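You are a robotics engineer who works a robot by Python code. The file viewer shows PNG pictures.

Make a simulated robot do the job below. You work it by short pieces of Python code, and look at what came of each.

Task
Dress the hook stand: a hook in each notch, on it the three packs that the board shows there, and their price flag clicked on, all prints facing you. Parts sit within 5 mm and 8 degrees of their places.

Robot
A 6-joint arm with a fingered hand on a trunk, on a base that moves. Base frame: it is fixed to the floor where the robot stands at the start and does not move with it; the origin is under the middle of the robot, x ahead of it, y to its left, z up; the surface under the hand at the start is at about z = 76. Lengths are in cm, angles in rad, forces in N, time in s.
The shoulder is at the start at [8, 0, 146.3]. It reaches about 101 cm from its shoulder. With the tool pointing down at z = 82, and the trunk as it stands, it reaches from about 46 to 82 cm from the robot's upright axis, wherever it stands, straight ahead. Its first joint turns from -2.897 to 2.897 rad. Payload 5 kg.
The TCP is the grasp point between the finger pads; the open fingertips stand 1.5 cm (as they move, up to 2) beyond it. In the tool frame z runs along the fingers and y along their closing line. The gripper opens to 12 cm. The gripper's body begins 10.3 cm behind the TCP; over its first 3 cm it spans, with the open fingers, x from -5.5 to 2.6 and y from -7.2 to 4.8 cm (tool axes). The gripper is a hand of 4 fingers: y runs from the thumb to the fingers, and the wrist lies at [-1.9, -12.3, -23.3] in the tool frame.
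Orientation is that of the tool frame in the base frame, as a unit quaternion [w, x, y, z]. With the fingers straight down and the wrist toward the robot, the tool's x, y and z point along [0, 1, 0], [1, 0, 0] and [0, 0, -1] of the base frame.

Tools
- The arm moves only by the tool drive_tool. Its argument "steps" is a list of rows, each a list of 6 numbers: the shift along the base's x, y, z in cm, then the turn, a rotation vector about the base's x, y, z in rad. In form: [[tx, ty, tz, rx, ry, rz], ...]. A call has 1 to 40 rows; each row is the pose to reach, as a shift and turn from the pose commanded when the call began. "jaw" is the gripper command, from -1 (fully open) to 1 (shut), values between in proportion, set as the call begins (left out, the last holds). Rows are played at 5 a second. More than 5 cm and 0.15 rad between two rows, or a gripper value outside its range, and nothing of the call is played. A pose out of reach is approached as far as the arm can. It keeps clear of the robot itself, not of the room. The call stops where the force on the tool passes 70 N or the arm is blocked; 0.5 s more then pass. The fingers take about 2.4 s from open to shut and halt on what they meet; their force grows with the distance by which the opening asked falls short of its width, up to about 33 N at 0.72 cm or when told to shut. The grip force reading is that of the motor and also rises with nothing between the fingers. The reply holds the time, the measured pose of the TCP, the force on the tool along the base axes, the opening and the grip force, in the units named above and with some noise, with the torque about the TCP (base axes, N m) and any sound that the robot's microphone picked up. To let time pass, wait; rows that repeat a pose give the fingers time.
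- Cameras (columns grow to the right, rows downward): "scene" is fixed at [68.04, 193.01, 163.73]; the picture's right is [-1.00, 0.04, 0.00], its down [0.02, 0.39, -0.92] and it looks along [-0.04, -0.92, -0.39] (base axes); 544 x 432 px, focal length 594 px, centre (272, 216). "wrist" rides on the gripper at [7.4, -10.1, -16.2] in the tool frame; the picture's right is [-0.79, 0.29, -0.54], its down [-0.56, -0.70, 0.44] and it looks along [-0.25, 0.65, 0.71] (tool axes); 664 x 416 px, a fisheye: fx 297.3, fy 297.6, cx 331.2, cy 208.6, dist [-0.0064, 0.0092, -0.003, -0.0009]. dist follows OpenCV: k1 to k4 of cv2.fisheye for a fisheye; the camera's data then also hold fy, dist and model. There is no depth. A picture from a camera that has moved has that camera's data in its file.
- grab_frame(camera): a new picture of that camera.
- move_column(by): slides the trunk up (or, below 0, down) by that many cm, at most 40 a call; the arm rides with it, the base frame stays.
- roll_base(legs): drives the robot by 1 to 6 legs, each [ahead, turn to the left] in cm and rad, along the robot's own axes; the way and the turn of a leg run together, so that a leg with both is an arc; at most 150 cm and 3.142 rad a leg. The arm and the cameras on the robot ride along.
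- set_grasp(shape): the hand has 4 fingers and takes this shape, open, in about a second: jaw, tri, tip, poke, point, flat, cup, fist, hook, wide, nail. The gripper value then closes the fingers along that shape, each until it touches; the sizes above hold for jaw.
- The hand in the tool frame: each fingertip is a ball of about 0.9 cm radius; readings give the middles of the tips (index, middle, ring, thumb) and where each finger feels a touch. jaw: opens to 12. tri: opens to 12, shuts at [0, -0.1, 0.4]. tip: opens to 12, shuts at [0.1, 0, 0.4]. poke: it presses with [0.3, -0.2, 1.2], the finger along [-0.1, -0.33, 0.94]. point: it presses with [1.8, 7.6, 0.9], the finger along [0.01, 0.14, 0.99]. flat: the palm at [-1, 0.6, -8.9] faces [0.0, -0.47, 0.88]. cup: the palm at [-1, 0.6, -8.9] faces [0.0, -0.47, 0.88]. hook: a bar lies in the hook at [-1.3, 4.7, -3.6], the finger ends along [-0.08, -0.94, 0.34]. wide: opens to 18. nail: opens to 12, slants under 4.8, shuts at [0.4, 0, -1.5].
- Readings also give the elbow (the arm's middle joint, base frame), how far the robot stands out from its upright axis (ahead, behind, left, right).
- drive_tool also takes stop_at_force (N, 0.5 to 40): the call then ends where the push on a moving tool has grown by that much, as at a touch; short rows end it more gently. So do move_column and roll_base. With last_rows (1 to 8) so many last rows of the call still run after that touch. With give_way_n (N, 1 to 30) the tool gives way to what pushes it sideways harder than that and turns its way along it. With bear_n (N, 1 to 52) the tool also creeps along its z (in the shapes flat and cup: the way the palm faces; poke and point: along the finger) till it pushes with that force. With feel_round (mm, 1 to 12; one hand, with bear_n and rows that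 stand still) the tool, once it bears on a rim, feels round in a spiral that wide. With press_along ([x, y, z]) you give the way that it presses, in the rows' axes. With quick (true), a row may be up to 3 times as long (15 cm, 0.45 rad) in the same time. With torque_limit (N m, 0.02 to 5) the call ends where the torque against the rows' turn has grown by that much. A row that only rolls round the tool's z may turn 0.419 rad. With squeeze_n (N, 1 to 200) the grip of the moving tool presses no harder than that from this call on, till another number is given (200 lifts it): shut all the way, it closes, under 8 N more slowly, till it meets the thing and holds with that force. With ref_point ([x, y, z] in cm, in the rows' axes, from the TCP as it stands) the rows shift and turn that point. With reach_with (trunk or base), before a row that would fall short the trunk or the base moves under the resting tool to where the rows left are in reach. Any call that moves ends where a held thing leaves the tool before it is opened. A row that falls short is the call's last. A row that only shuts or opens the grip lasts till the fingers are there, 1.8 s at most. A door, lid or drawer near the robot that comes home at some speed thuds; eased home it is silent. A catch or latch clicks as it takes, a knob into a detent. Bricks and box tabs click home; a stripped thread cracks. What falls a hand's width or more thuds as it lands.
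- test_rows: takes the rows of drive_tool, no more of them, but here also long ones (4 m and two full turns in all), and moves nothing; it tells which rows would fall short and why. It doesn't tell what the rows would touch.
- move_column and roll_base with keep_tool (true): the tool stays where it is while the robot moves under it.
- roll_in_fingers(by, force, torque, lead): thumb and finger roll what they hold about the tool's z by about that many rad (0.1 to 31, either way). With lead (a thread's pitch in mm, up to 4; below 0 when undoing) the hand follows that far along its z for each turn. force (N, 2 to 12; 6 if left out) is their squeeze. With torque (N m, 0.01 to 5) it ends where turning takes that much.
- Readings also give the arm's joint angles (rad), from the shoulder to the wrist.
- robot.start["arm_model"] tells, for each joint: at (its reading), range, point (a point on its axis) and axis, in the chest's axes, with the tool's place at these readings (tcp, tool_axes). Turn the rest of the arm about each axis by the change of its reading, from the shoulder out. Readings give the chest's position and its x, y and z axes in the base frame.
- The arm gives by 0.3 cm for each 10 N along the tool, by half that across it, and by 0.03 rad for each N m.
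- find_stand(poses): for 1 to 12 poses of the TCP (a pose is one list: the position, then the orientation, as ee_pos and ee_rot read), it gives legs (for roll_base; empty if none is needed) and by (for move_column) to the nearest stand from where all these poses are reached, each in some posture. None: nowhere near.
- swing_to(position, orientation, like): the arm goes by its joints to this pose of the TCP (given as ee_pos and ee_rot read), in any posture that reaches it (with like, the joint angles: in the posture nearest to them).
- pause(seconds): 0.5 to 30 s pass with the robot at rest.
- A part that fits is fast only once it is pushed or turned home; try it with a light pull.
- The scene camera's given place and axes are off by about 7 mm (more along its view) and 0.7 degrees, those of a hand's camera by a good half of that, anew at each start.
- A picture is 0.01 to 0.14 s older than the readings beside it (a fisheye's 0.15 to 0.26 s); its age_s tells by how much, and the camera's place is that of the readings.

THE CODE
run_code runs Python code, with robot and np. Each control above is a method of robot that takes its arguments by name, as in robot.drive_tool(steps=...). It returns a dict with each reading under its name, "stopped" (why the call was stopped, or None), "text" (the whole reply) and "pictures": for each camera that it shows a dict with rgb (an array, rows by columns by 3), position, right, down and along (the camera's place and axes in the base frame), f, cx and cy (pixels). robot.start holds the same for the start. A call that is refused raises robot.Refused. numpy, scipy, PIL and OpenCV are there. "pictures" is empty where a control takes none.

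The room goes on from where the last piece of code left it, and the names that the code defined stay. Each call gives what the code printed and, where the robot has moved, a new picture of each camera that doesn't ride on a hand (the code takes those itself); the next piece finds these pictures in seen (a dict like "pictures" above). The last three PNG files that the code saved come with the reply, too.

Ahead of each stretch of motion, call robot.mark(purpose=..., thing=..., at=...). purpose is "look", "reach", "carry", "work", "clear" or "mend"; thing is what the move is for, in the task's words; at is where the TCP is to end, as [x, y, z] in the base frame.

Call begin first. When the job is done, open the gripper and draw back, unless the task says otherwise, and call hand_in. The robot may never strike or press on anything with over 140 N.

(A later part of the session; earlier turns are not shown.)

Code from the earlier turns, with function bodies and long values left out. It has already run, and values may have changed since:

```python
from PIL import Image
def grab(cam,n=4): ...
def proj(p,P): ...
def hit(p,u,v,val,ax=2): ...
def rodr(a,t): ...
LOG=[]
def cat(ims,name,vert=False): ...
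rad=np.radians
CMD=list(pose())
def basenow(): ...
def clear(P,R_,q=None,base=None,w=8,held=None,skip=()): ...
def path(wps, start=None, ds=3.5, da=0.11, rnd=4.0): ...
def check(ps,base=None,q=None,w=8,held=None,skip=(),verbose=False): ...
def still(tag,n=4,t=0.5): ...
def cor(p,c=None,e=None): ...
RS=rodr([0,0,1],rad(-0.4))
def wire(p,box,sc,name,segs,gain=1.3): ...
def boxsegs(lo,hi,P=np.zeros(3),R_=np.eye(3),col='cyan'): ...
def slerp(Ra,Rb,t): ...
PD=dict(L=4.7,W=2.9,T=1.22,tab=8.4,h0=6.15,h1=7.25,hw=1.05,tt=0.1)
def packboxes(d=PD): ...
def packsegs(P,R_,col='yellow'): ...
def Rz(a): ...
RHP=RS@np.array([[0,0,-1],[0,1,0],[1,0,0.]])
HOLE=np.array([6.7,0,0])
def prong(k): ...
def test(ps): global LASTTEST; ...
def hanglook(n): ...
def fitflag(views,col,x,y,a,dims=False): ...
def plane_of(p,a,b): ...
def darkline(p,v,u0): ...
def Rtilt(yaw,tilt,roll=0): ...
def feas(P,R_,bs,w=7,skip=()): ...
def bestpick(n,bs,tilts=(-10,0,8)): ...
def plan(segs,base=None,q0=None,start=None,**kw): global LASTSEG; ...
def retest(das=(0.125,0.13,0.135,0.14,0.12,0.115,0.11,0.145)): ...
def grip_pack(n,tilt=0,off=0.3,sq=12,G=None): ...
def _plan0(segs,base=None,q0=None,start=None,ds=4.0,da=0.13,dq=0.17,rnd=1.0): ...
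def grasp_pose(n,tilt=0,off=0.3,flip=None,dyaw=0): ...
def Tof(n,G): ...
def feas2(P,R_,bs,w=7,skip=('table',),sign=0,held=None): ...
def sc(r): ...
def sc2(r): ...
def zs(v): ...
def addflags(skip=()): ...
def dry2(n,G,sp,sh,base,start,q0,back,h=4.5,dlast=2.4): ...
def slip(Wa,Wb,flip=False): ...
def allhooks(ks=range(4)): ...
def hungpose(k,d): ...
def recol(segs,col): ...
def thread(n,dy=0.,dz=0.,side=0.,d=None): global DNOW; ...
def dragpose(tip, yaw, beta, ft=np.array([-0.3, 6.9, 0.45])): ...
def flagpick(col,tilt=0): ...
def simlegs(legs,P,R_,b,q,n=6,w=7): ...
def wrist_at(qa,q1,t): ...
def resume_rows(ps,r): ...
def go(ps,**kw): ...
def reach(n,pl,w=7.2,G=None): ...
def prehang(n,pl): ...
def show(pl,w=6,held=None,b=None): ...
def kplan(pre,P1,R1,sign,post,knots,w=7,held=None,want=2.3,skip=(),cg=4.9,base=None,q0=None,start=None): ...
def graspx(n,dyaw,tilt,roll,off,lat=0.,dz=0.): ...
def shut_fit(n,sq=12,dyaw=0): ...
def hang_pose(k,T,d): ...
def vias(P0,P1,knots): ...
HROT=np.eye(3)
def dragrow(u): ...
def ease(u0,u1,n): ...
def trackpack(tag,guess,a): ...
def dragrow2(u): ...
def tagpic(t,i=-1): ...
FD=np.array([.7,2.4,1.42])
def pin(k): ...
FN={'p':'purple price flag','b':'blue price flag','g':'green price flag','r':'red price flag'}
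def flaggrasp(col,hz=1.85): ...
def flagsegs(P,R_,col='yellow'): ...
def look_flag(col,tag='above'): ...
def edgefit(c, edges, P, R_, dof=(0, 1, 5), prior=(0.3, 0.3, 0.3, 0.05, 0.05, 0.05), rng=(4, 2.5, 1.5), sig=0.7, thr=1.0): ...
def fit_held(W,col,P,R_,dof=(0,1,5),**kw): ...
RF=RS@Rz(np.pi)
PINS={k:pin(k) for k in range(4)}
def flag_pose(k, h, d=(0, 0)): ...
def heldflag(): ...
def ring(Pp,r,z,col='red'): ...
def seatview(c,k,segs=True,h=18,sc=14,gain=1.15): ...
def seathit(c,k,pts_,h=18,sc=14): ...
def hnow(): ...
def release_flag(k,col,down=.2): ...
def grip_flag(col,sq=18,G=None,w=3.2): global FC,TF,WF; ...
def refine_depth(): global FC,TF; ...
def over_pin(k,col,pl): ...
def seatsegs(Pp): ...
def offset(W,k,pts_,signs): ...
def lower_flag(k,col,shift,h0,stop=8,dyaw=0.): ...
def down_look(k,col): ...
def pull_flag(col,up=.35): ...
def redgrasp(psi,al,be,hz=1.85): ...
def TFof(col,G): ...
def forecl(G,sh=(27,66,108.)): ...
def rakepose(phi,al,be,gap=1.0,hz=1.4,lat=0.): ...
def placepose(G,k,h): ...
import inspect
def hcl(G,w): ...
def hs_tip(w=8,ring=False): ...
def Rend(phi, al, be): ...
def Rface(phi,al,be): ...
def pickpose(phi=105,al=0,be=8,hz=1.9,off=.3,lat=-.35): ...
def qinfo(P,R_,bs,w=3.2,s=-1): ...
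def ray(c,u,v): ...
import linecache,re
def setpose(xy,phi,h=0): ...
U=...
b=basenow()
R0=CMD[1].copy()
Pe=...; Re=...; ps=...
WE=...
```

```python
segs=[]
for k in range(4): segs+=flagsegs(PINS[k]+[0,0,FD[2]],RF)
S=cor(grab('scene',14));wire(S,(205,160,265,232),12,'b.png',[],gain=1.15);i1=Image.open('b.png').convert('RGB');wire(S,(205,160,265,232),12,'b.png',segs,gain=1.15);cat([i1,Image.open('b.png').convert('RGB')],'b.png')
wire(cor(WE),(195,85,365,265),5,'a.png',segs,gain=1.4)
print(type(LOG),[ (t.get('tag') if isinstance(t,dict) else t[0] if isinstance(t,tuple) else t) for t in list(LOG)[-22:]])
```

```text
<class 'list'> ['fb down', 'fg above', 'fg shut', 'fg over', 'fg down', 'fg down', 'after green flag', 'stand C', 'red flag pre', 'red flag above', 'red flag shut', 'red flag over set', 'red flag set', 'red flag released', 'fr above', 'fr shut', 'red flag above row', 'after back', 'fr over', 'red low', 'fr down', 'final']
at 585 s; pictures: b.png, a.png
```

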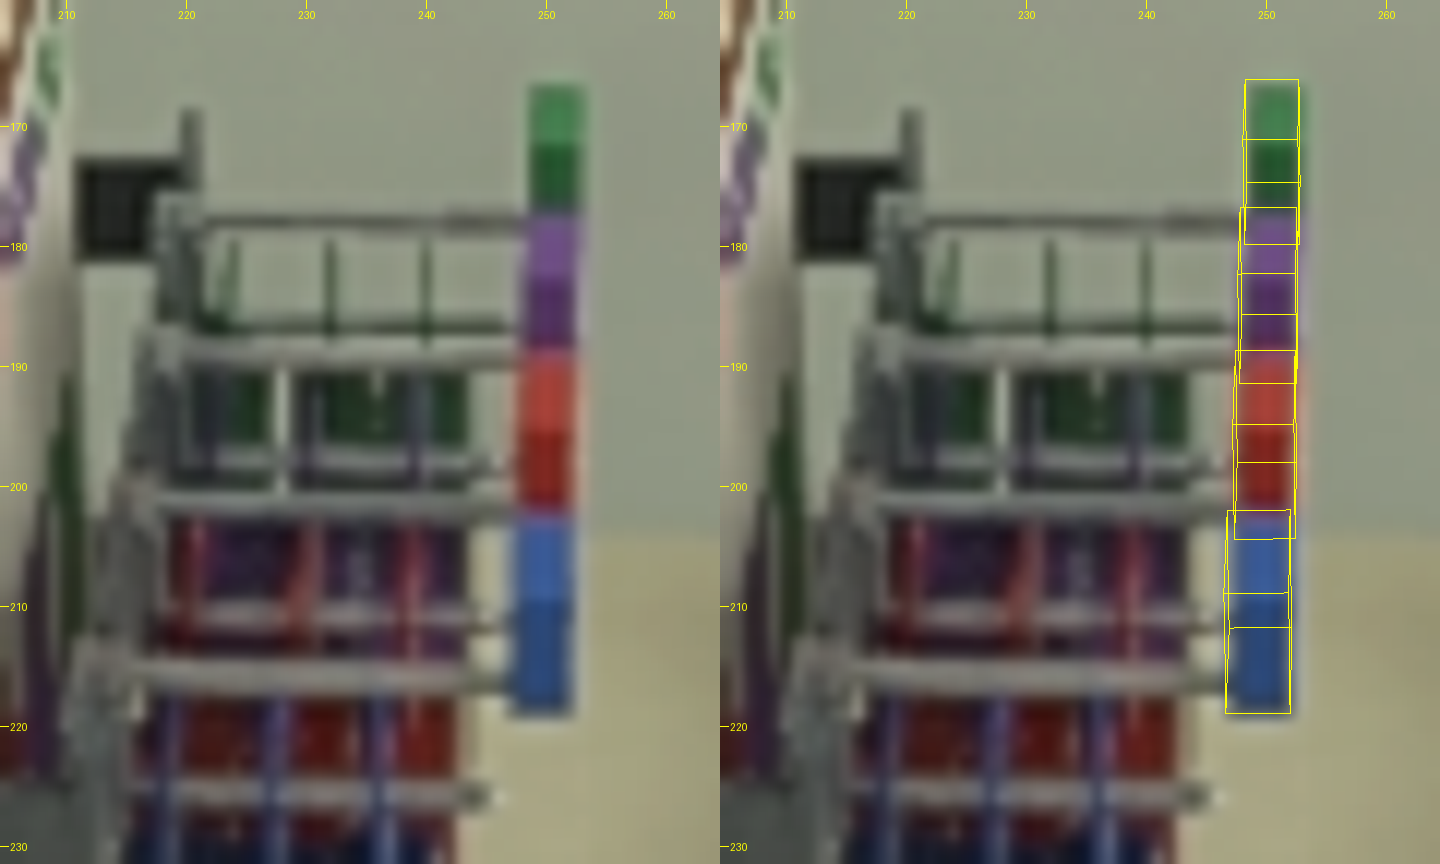

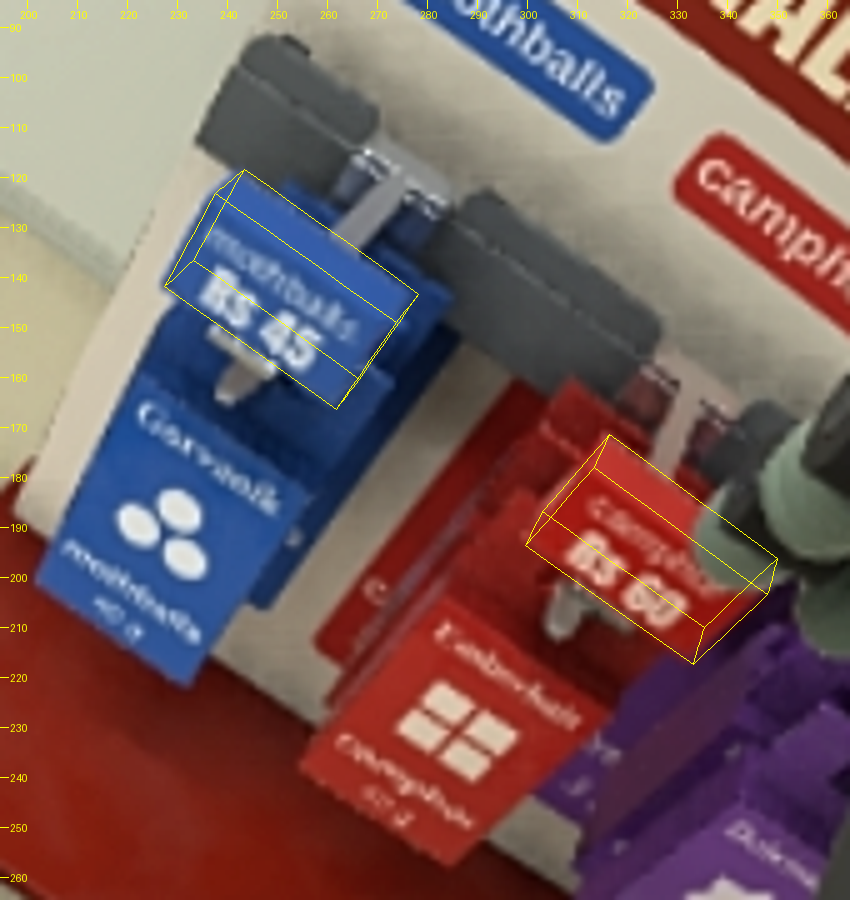

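```python
S=cor(grab('scene',24));wire(S,(206,212,250,276),14,'b.png',[],gain=1.5)
img=S['rgb'].astype(float);bl=img[...,2]-img[...,0]
for name,us in [('rear',(216,220)),('mid',(224,229)),('front',(235,239))]:
    pb=bl[:,us[0]:us[1]+1].mean(1);pg=img[:,us[0]:us[1]+1].sum(2).mean(1)
    def edge(p,a,b):
        g=np.abs(np.diff(p[a:b+1]));g=g**2;return a+.5+(g*np.arange(len(g))).sum()/g.sum()
    print(name,'top %.2f bottom %.2f'%(edge(pg,234,242),edge(pb,265,274)))
for d in ([0,0,0],[0,1,0],[0,0,-1]): print(d,proj(S,np.array([[75,50.3,96.7],[75,50.3,87.6]])+d).round(2).tolist())
for t,fn in [('red flag above row','a.png'),('stand C','c.png')]:
    Wx=tagpic(t);c=cor(Wx);uv=proj(c,np.array([[74,47,94.]]))[0].astype(int);wire(c,(uv[0]-55,uv[1]-50,uv[0]+55,min(415,uv[1]+50)),8,fn,[],gain=1.4)
```

```text
rear top 237.46 bottom 269.53
mid top 238.48 bottom 270.55
front top 237.46 bottom 269.45
[0, 0, 0] [[227.55, 238.81], [228.49, 269.24]]
[0, 1, 0] [[227.41, 240.45], [228.35, 271.02]]
[0, 0, -1] [[227.66, 242.22], [228.59, 272.5]]
at 585 s; pictures: b.png, a.png, c.png
```

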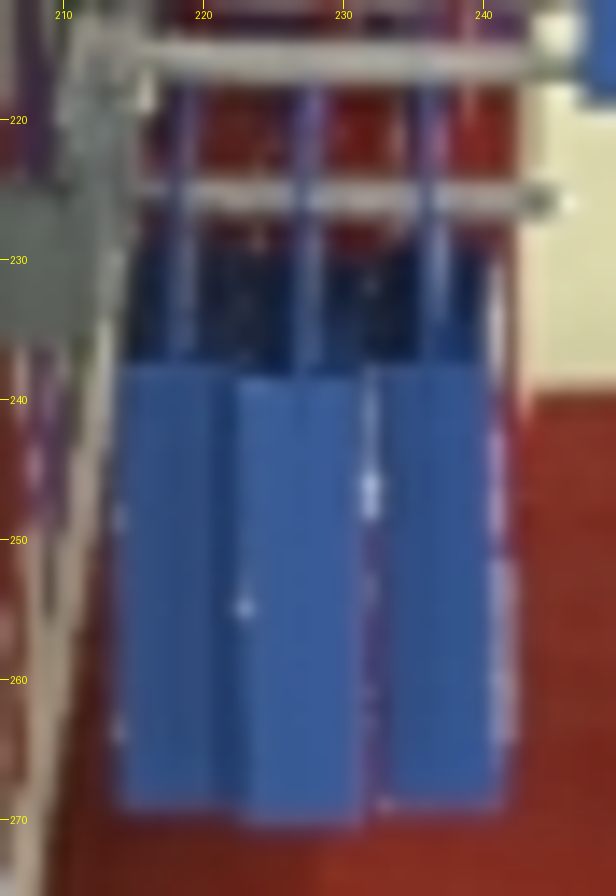

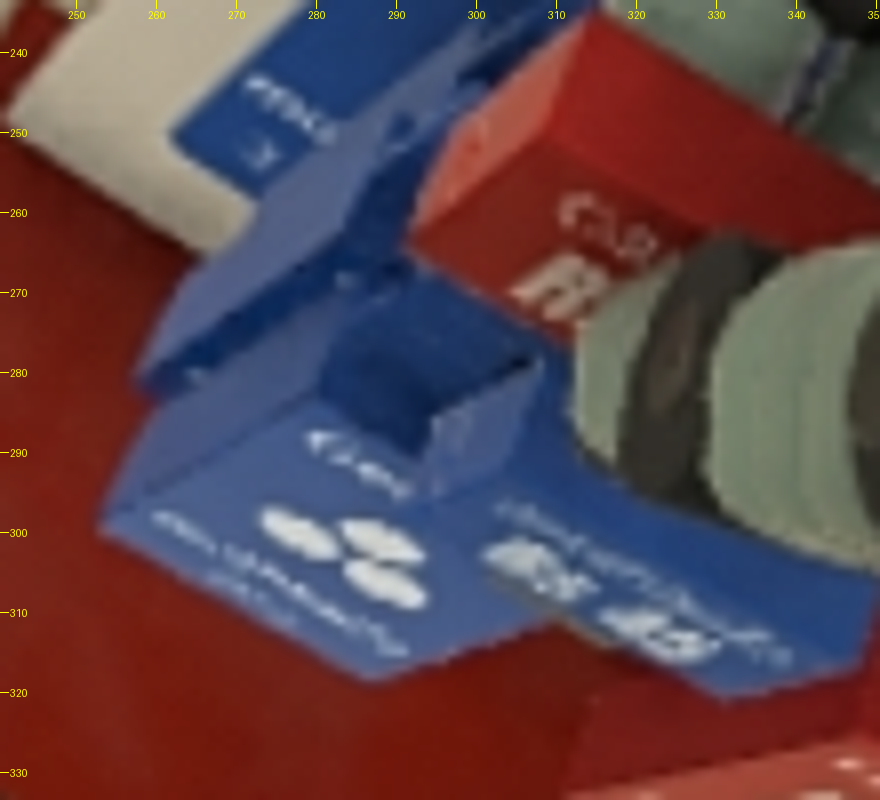

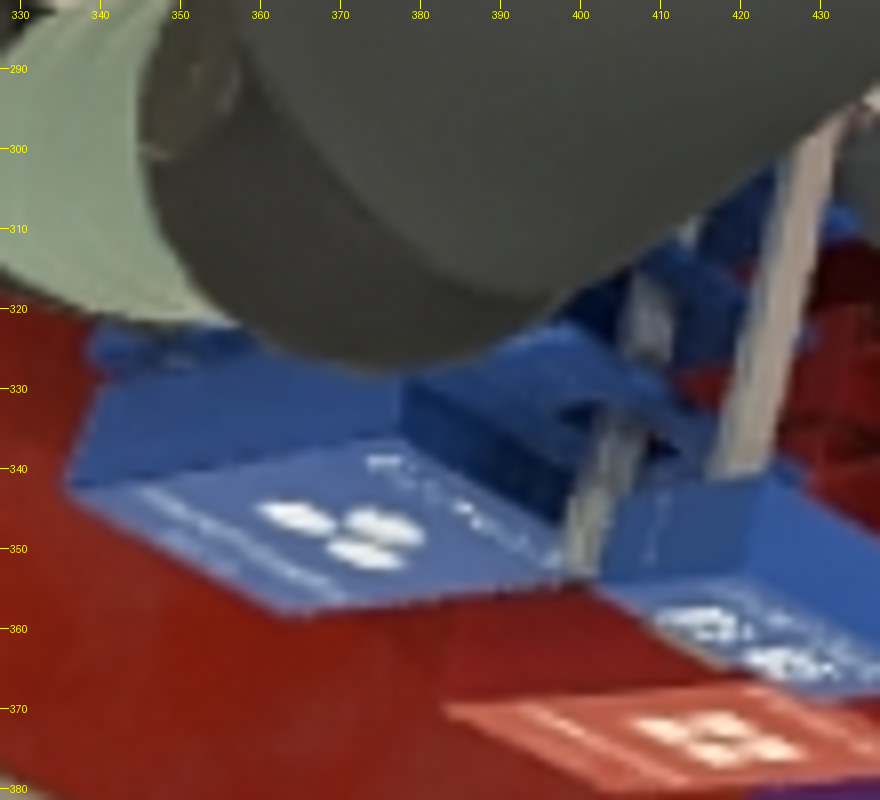

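```python
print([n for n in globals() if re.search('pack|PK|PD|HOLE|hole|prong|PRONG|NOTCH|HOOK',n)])
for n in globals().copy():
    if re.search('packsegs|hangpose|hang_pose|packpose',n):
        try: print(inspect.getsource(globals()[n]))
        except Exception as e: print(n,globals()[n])
print([t.get('tag') if isinstance(t,dict) else t[0] for t in LOG])
```

```text
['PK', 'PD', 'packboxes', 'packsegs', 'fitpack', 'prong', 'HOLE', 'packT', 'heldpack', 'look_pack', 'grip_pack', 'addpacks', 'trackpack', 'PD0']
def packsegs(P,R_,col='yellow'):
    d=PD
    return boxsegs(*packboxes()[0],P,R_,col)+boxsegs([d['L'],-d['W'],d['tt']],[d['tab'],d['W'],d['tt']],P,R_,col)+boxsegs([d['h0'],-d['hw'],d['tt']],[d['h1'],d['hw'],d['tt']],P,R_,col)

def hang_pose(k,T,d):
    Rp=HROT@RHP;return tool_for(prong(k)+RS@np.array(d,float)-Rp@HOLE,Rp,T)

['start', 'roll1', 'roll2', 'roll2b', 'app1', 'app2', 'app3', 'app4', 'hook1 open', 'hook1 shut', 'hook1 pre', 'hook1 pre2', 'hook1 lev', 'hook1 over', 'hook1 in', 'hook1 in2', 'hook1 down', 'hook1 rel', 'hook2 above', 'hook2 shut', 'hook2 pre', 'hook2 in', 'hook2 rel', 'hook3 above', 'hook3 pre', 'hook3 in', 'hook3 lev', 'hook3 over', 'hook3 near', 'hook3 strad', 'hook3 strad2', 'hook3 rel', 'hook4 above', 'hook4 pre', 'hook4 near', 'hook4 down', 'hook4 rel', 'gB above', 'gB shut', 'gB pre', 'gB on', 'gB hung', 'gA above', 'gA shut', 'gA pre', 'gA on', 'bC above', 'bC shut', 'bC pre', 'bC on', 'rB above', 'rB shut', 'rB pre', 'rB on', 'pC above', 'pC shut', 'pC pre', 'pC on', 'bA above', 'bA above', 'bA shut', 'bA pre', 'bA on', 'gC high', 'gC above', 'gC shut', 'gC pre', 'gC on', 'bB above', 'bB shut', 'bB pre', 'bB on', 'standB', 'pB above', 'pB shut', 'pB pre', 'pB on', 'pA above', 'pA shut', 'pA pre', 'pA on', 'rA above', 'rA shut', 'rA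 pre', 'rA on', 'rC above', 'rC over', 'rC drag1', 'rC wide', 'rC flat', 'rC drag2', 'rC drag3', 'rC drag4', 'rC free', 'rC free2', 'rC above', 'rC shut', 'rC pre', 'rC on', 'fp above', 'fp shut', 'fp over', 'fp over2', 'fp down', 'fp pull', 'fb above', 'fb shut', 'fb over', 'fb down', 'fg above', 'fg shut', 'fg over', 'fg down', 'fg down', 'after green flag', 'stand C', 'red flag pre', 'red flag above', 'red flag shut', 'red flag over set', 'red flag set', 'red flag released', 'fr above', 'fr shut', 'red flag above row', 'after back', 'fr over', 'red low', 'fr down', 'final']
at 585 s; pictures: none, as the robot has not moved
```

```python
print(PD,HOLE,RHP,HROT,[prong(k) for k in range(4)])
def ideal(k,xp,dy=0,roll=0,dz=0):
    Rp=rodr([1,0,0],rad(roll))@RS@RHP;p=prong(k);p=p+RS@np.array([xp-p[0],dy,dz]);return p-Rp@HOLE,Rp
S=cor(grab('scene',12))
xs=[hit(S,u,225,99.2)[0] for u in (218.3,227.3,236.2)];print(xs)
def bs(k,xs,cols=('yellow','cyan','white')):
    s=[]
    for xp,col in zip(xs,cols): s+=packsegs(*ideal(k,xp),col)
    return s
wire(S,(206,208,250,276),13,'b.png',bs(0,xs),gain=1.5)
c=cor(tagpic('red flag above row'));wire(c,(245,235,320,325),11,'a.png',bs(0,xs),gain=1.6)
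c=cor(tagpic('after green flag'));uv=proj(c,np.array([[74,47,94.]]))[0].astype(int);wire(c,(uv[0]-42,uv[1]-55,uv[0]+42,uv[1]+55),9,'c.png',bs(0,xs),gain=1.6)
```

```text
{'L': 4.7, 'W': 2.9, 'T': 1.22, 'tab': 8.4, 'h0': 6.15, 'h1': 7.25, 'hw': 1.05, 'tt': 0.1} [6.7 0.  0. ] [[ 0.     0.007 -1.   ]
 [ 0.     1.     0.007]
 [ 1.     0.     0.   ]] [[1. 0. 0.]
 [0. 1. 0.]
 [0. 0. 1.]] [array([70.135, 47.359, 99.17 ]), array([70.065, 37.36 , 99.17 ]), array([69.995, 27.36 , 99.17 ]), array([69.925, 17.36 , 99.17 ])]
[np.float64(77.52770575625333), np.float64(75.12225023870732), np.float64(72.7432035769647)]
at 585 s; pictures: b.png, a.png, c.png
```

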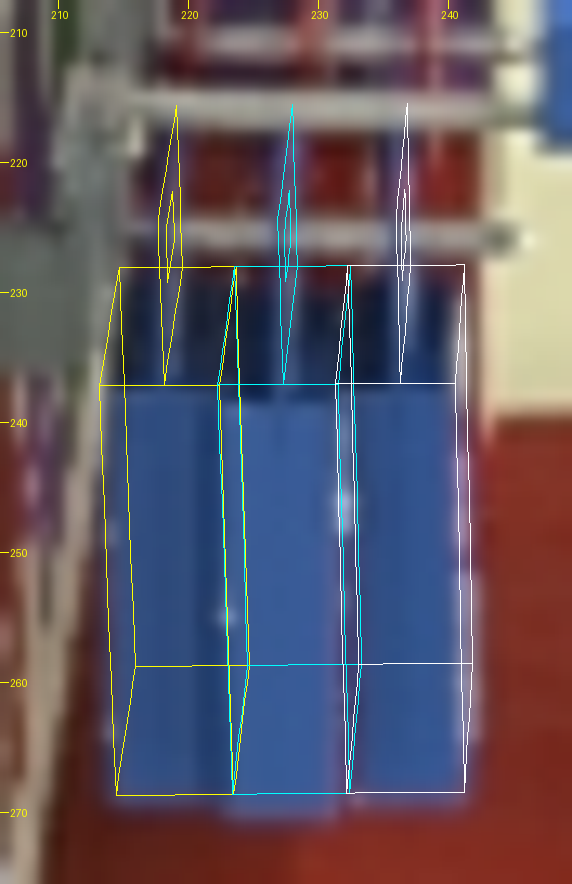

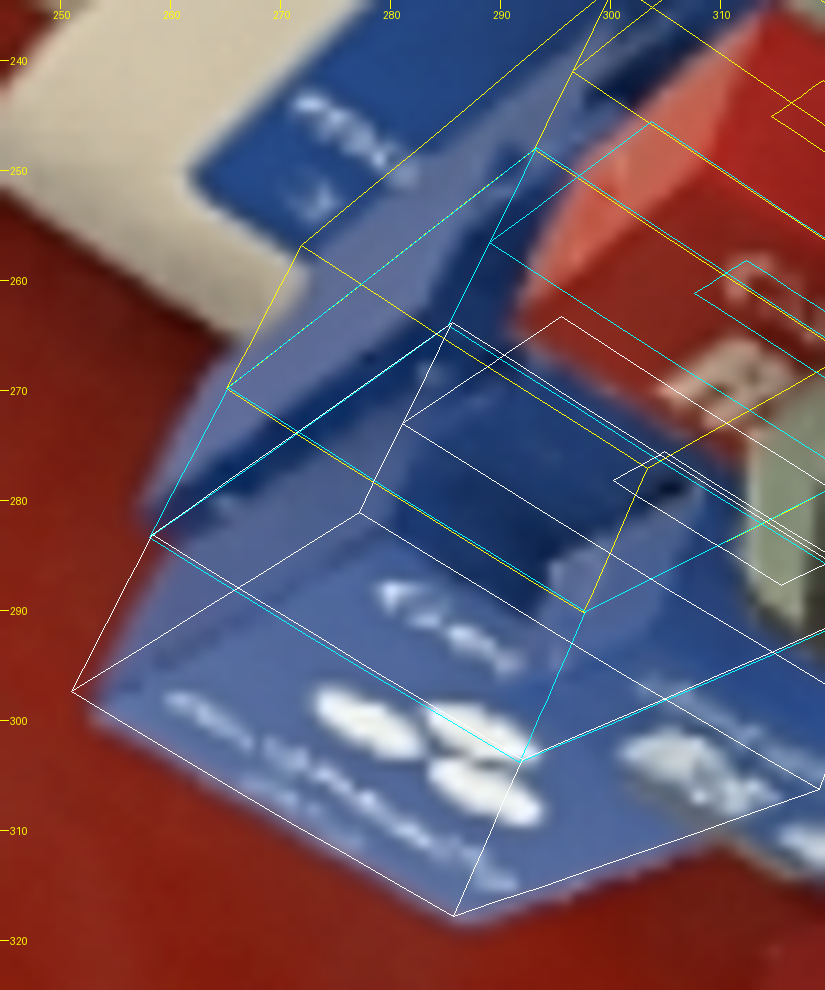

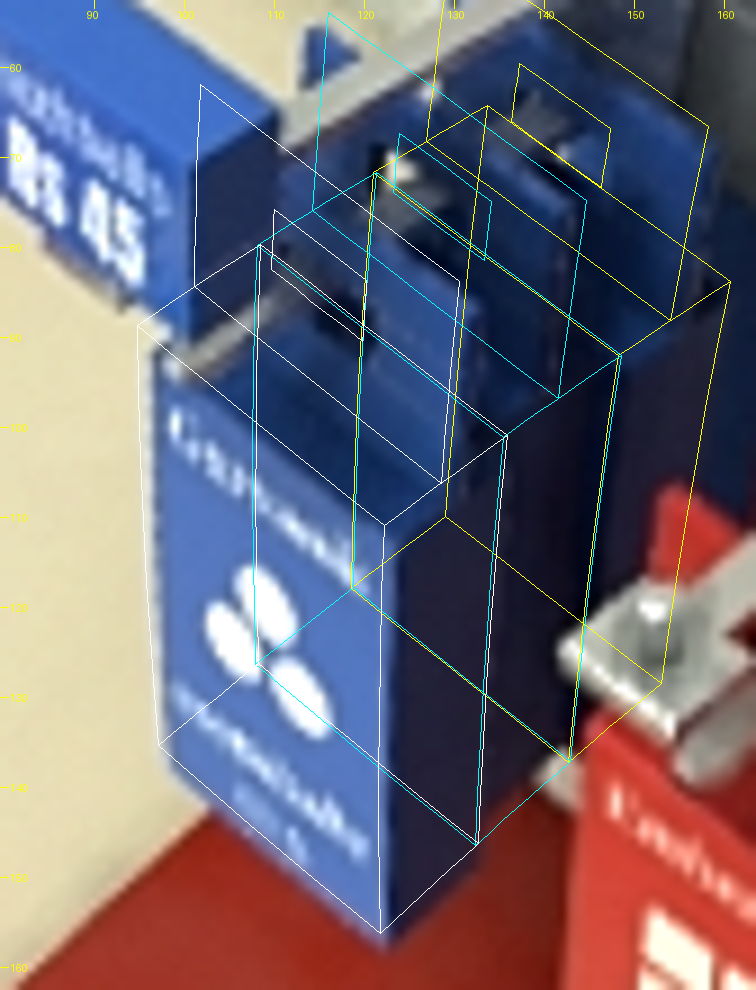

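```python
def ideal2(k,xp,dy=0,roll=0): return ideal(k,xp,dy,roll,-.3)
ims=[]
for t,sc,hw in [('red flag above row',8,58),('final',8,58)]:
    c=cor(tagpic(t));uv=proj(c,np.array([[71.5,47.4,98.]]))[0].astype(int)
    s=flagsegs(PINS[0]+[0,0,FD[2]],RF)
    for xp,col in zip(xs[1:],('cyan','white')): s+=boxsegs(*packboxes()[0],*ideal2(0,xp),col)
    wire(c,(uv[0]-hw,uv[1]-hw,uv[0]+hw,uv[1]+hw),sc,'a.png' if not ims else 'b.png',s,gain=1.6);ims.append(1)
c=cor(tagpic('after back'));uv=proj(c,np.array([[71.5,47.4,98.]]))[0].astype(int);wire(c,(uv[0]-58,uv[1]-58,uv[0]+58,uv[1]+58),8,'c.png',s,gain=1.6)
```

```text
at 585 s; pictures: a.png, b.png, c.png
```

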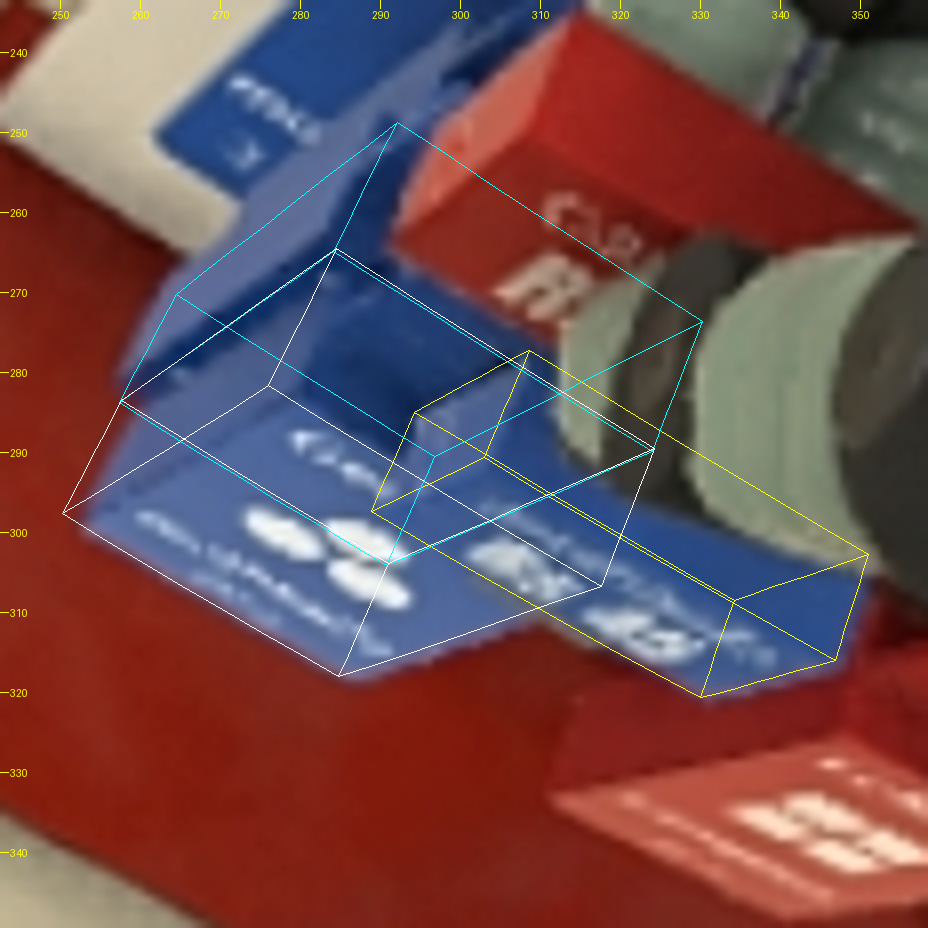

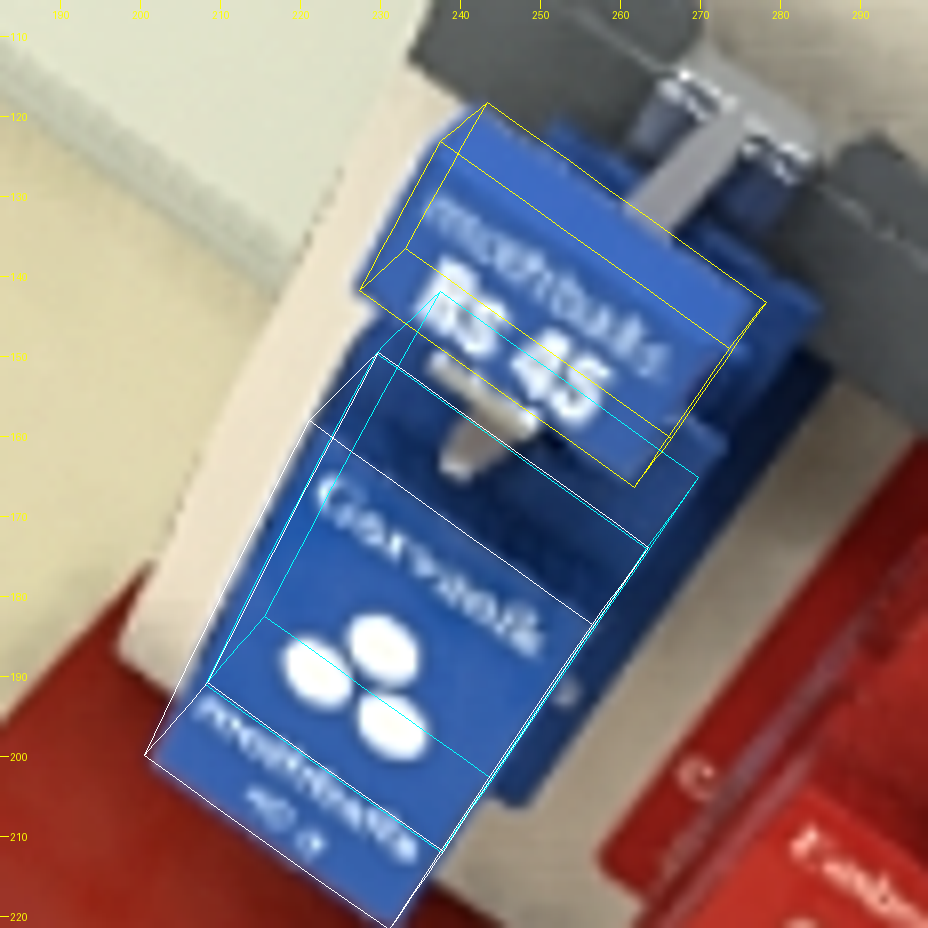

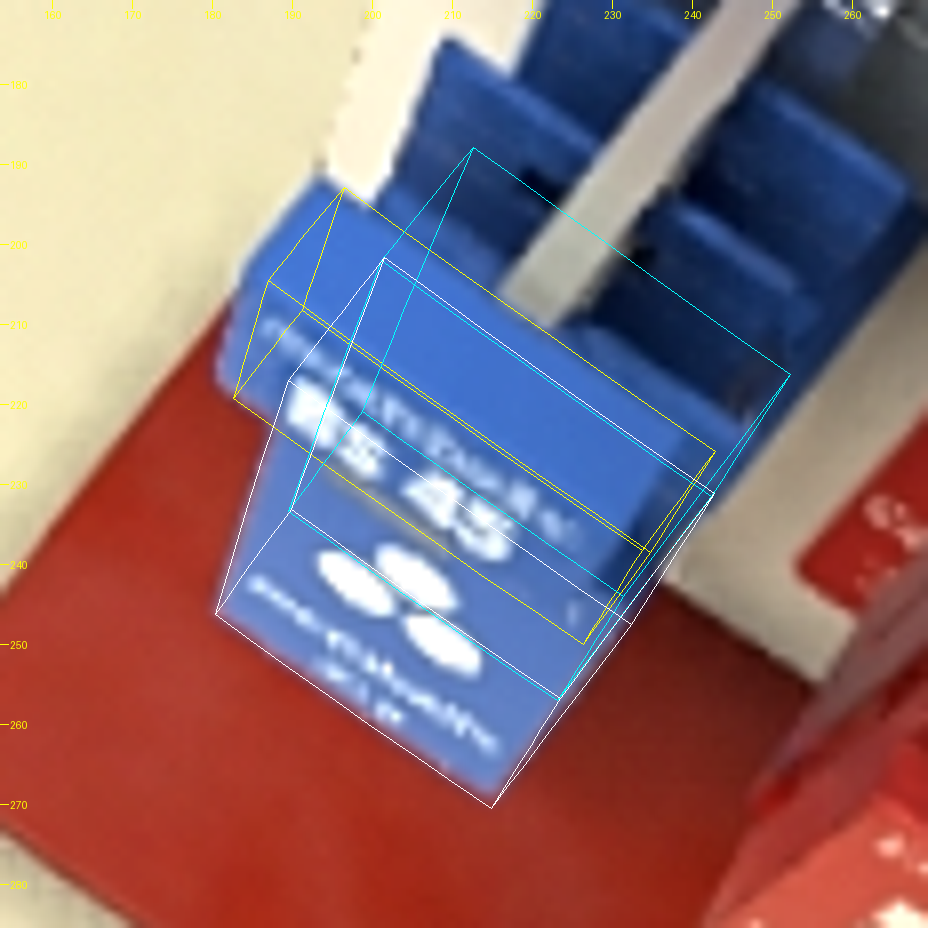

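Request:
hand_in()

```text
Handed in.
```

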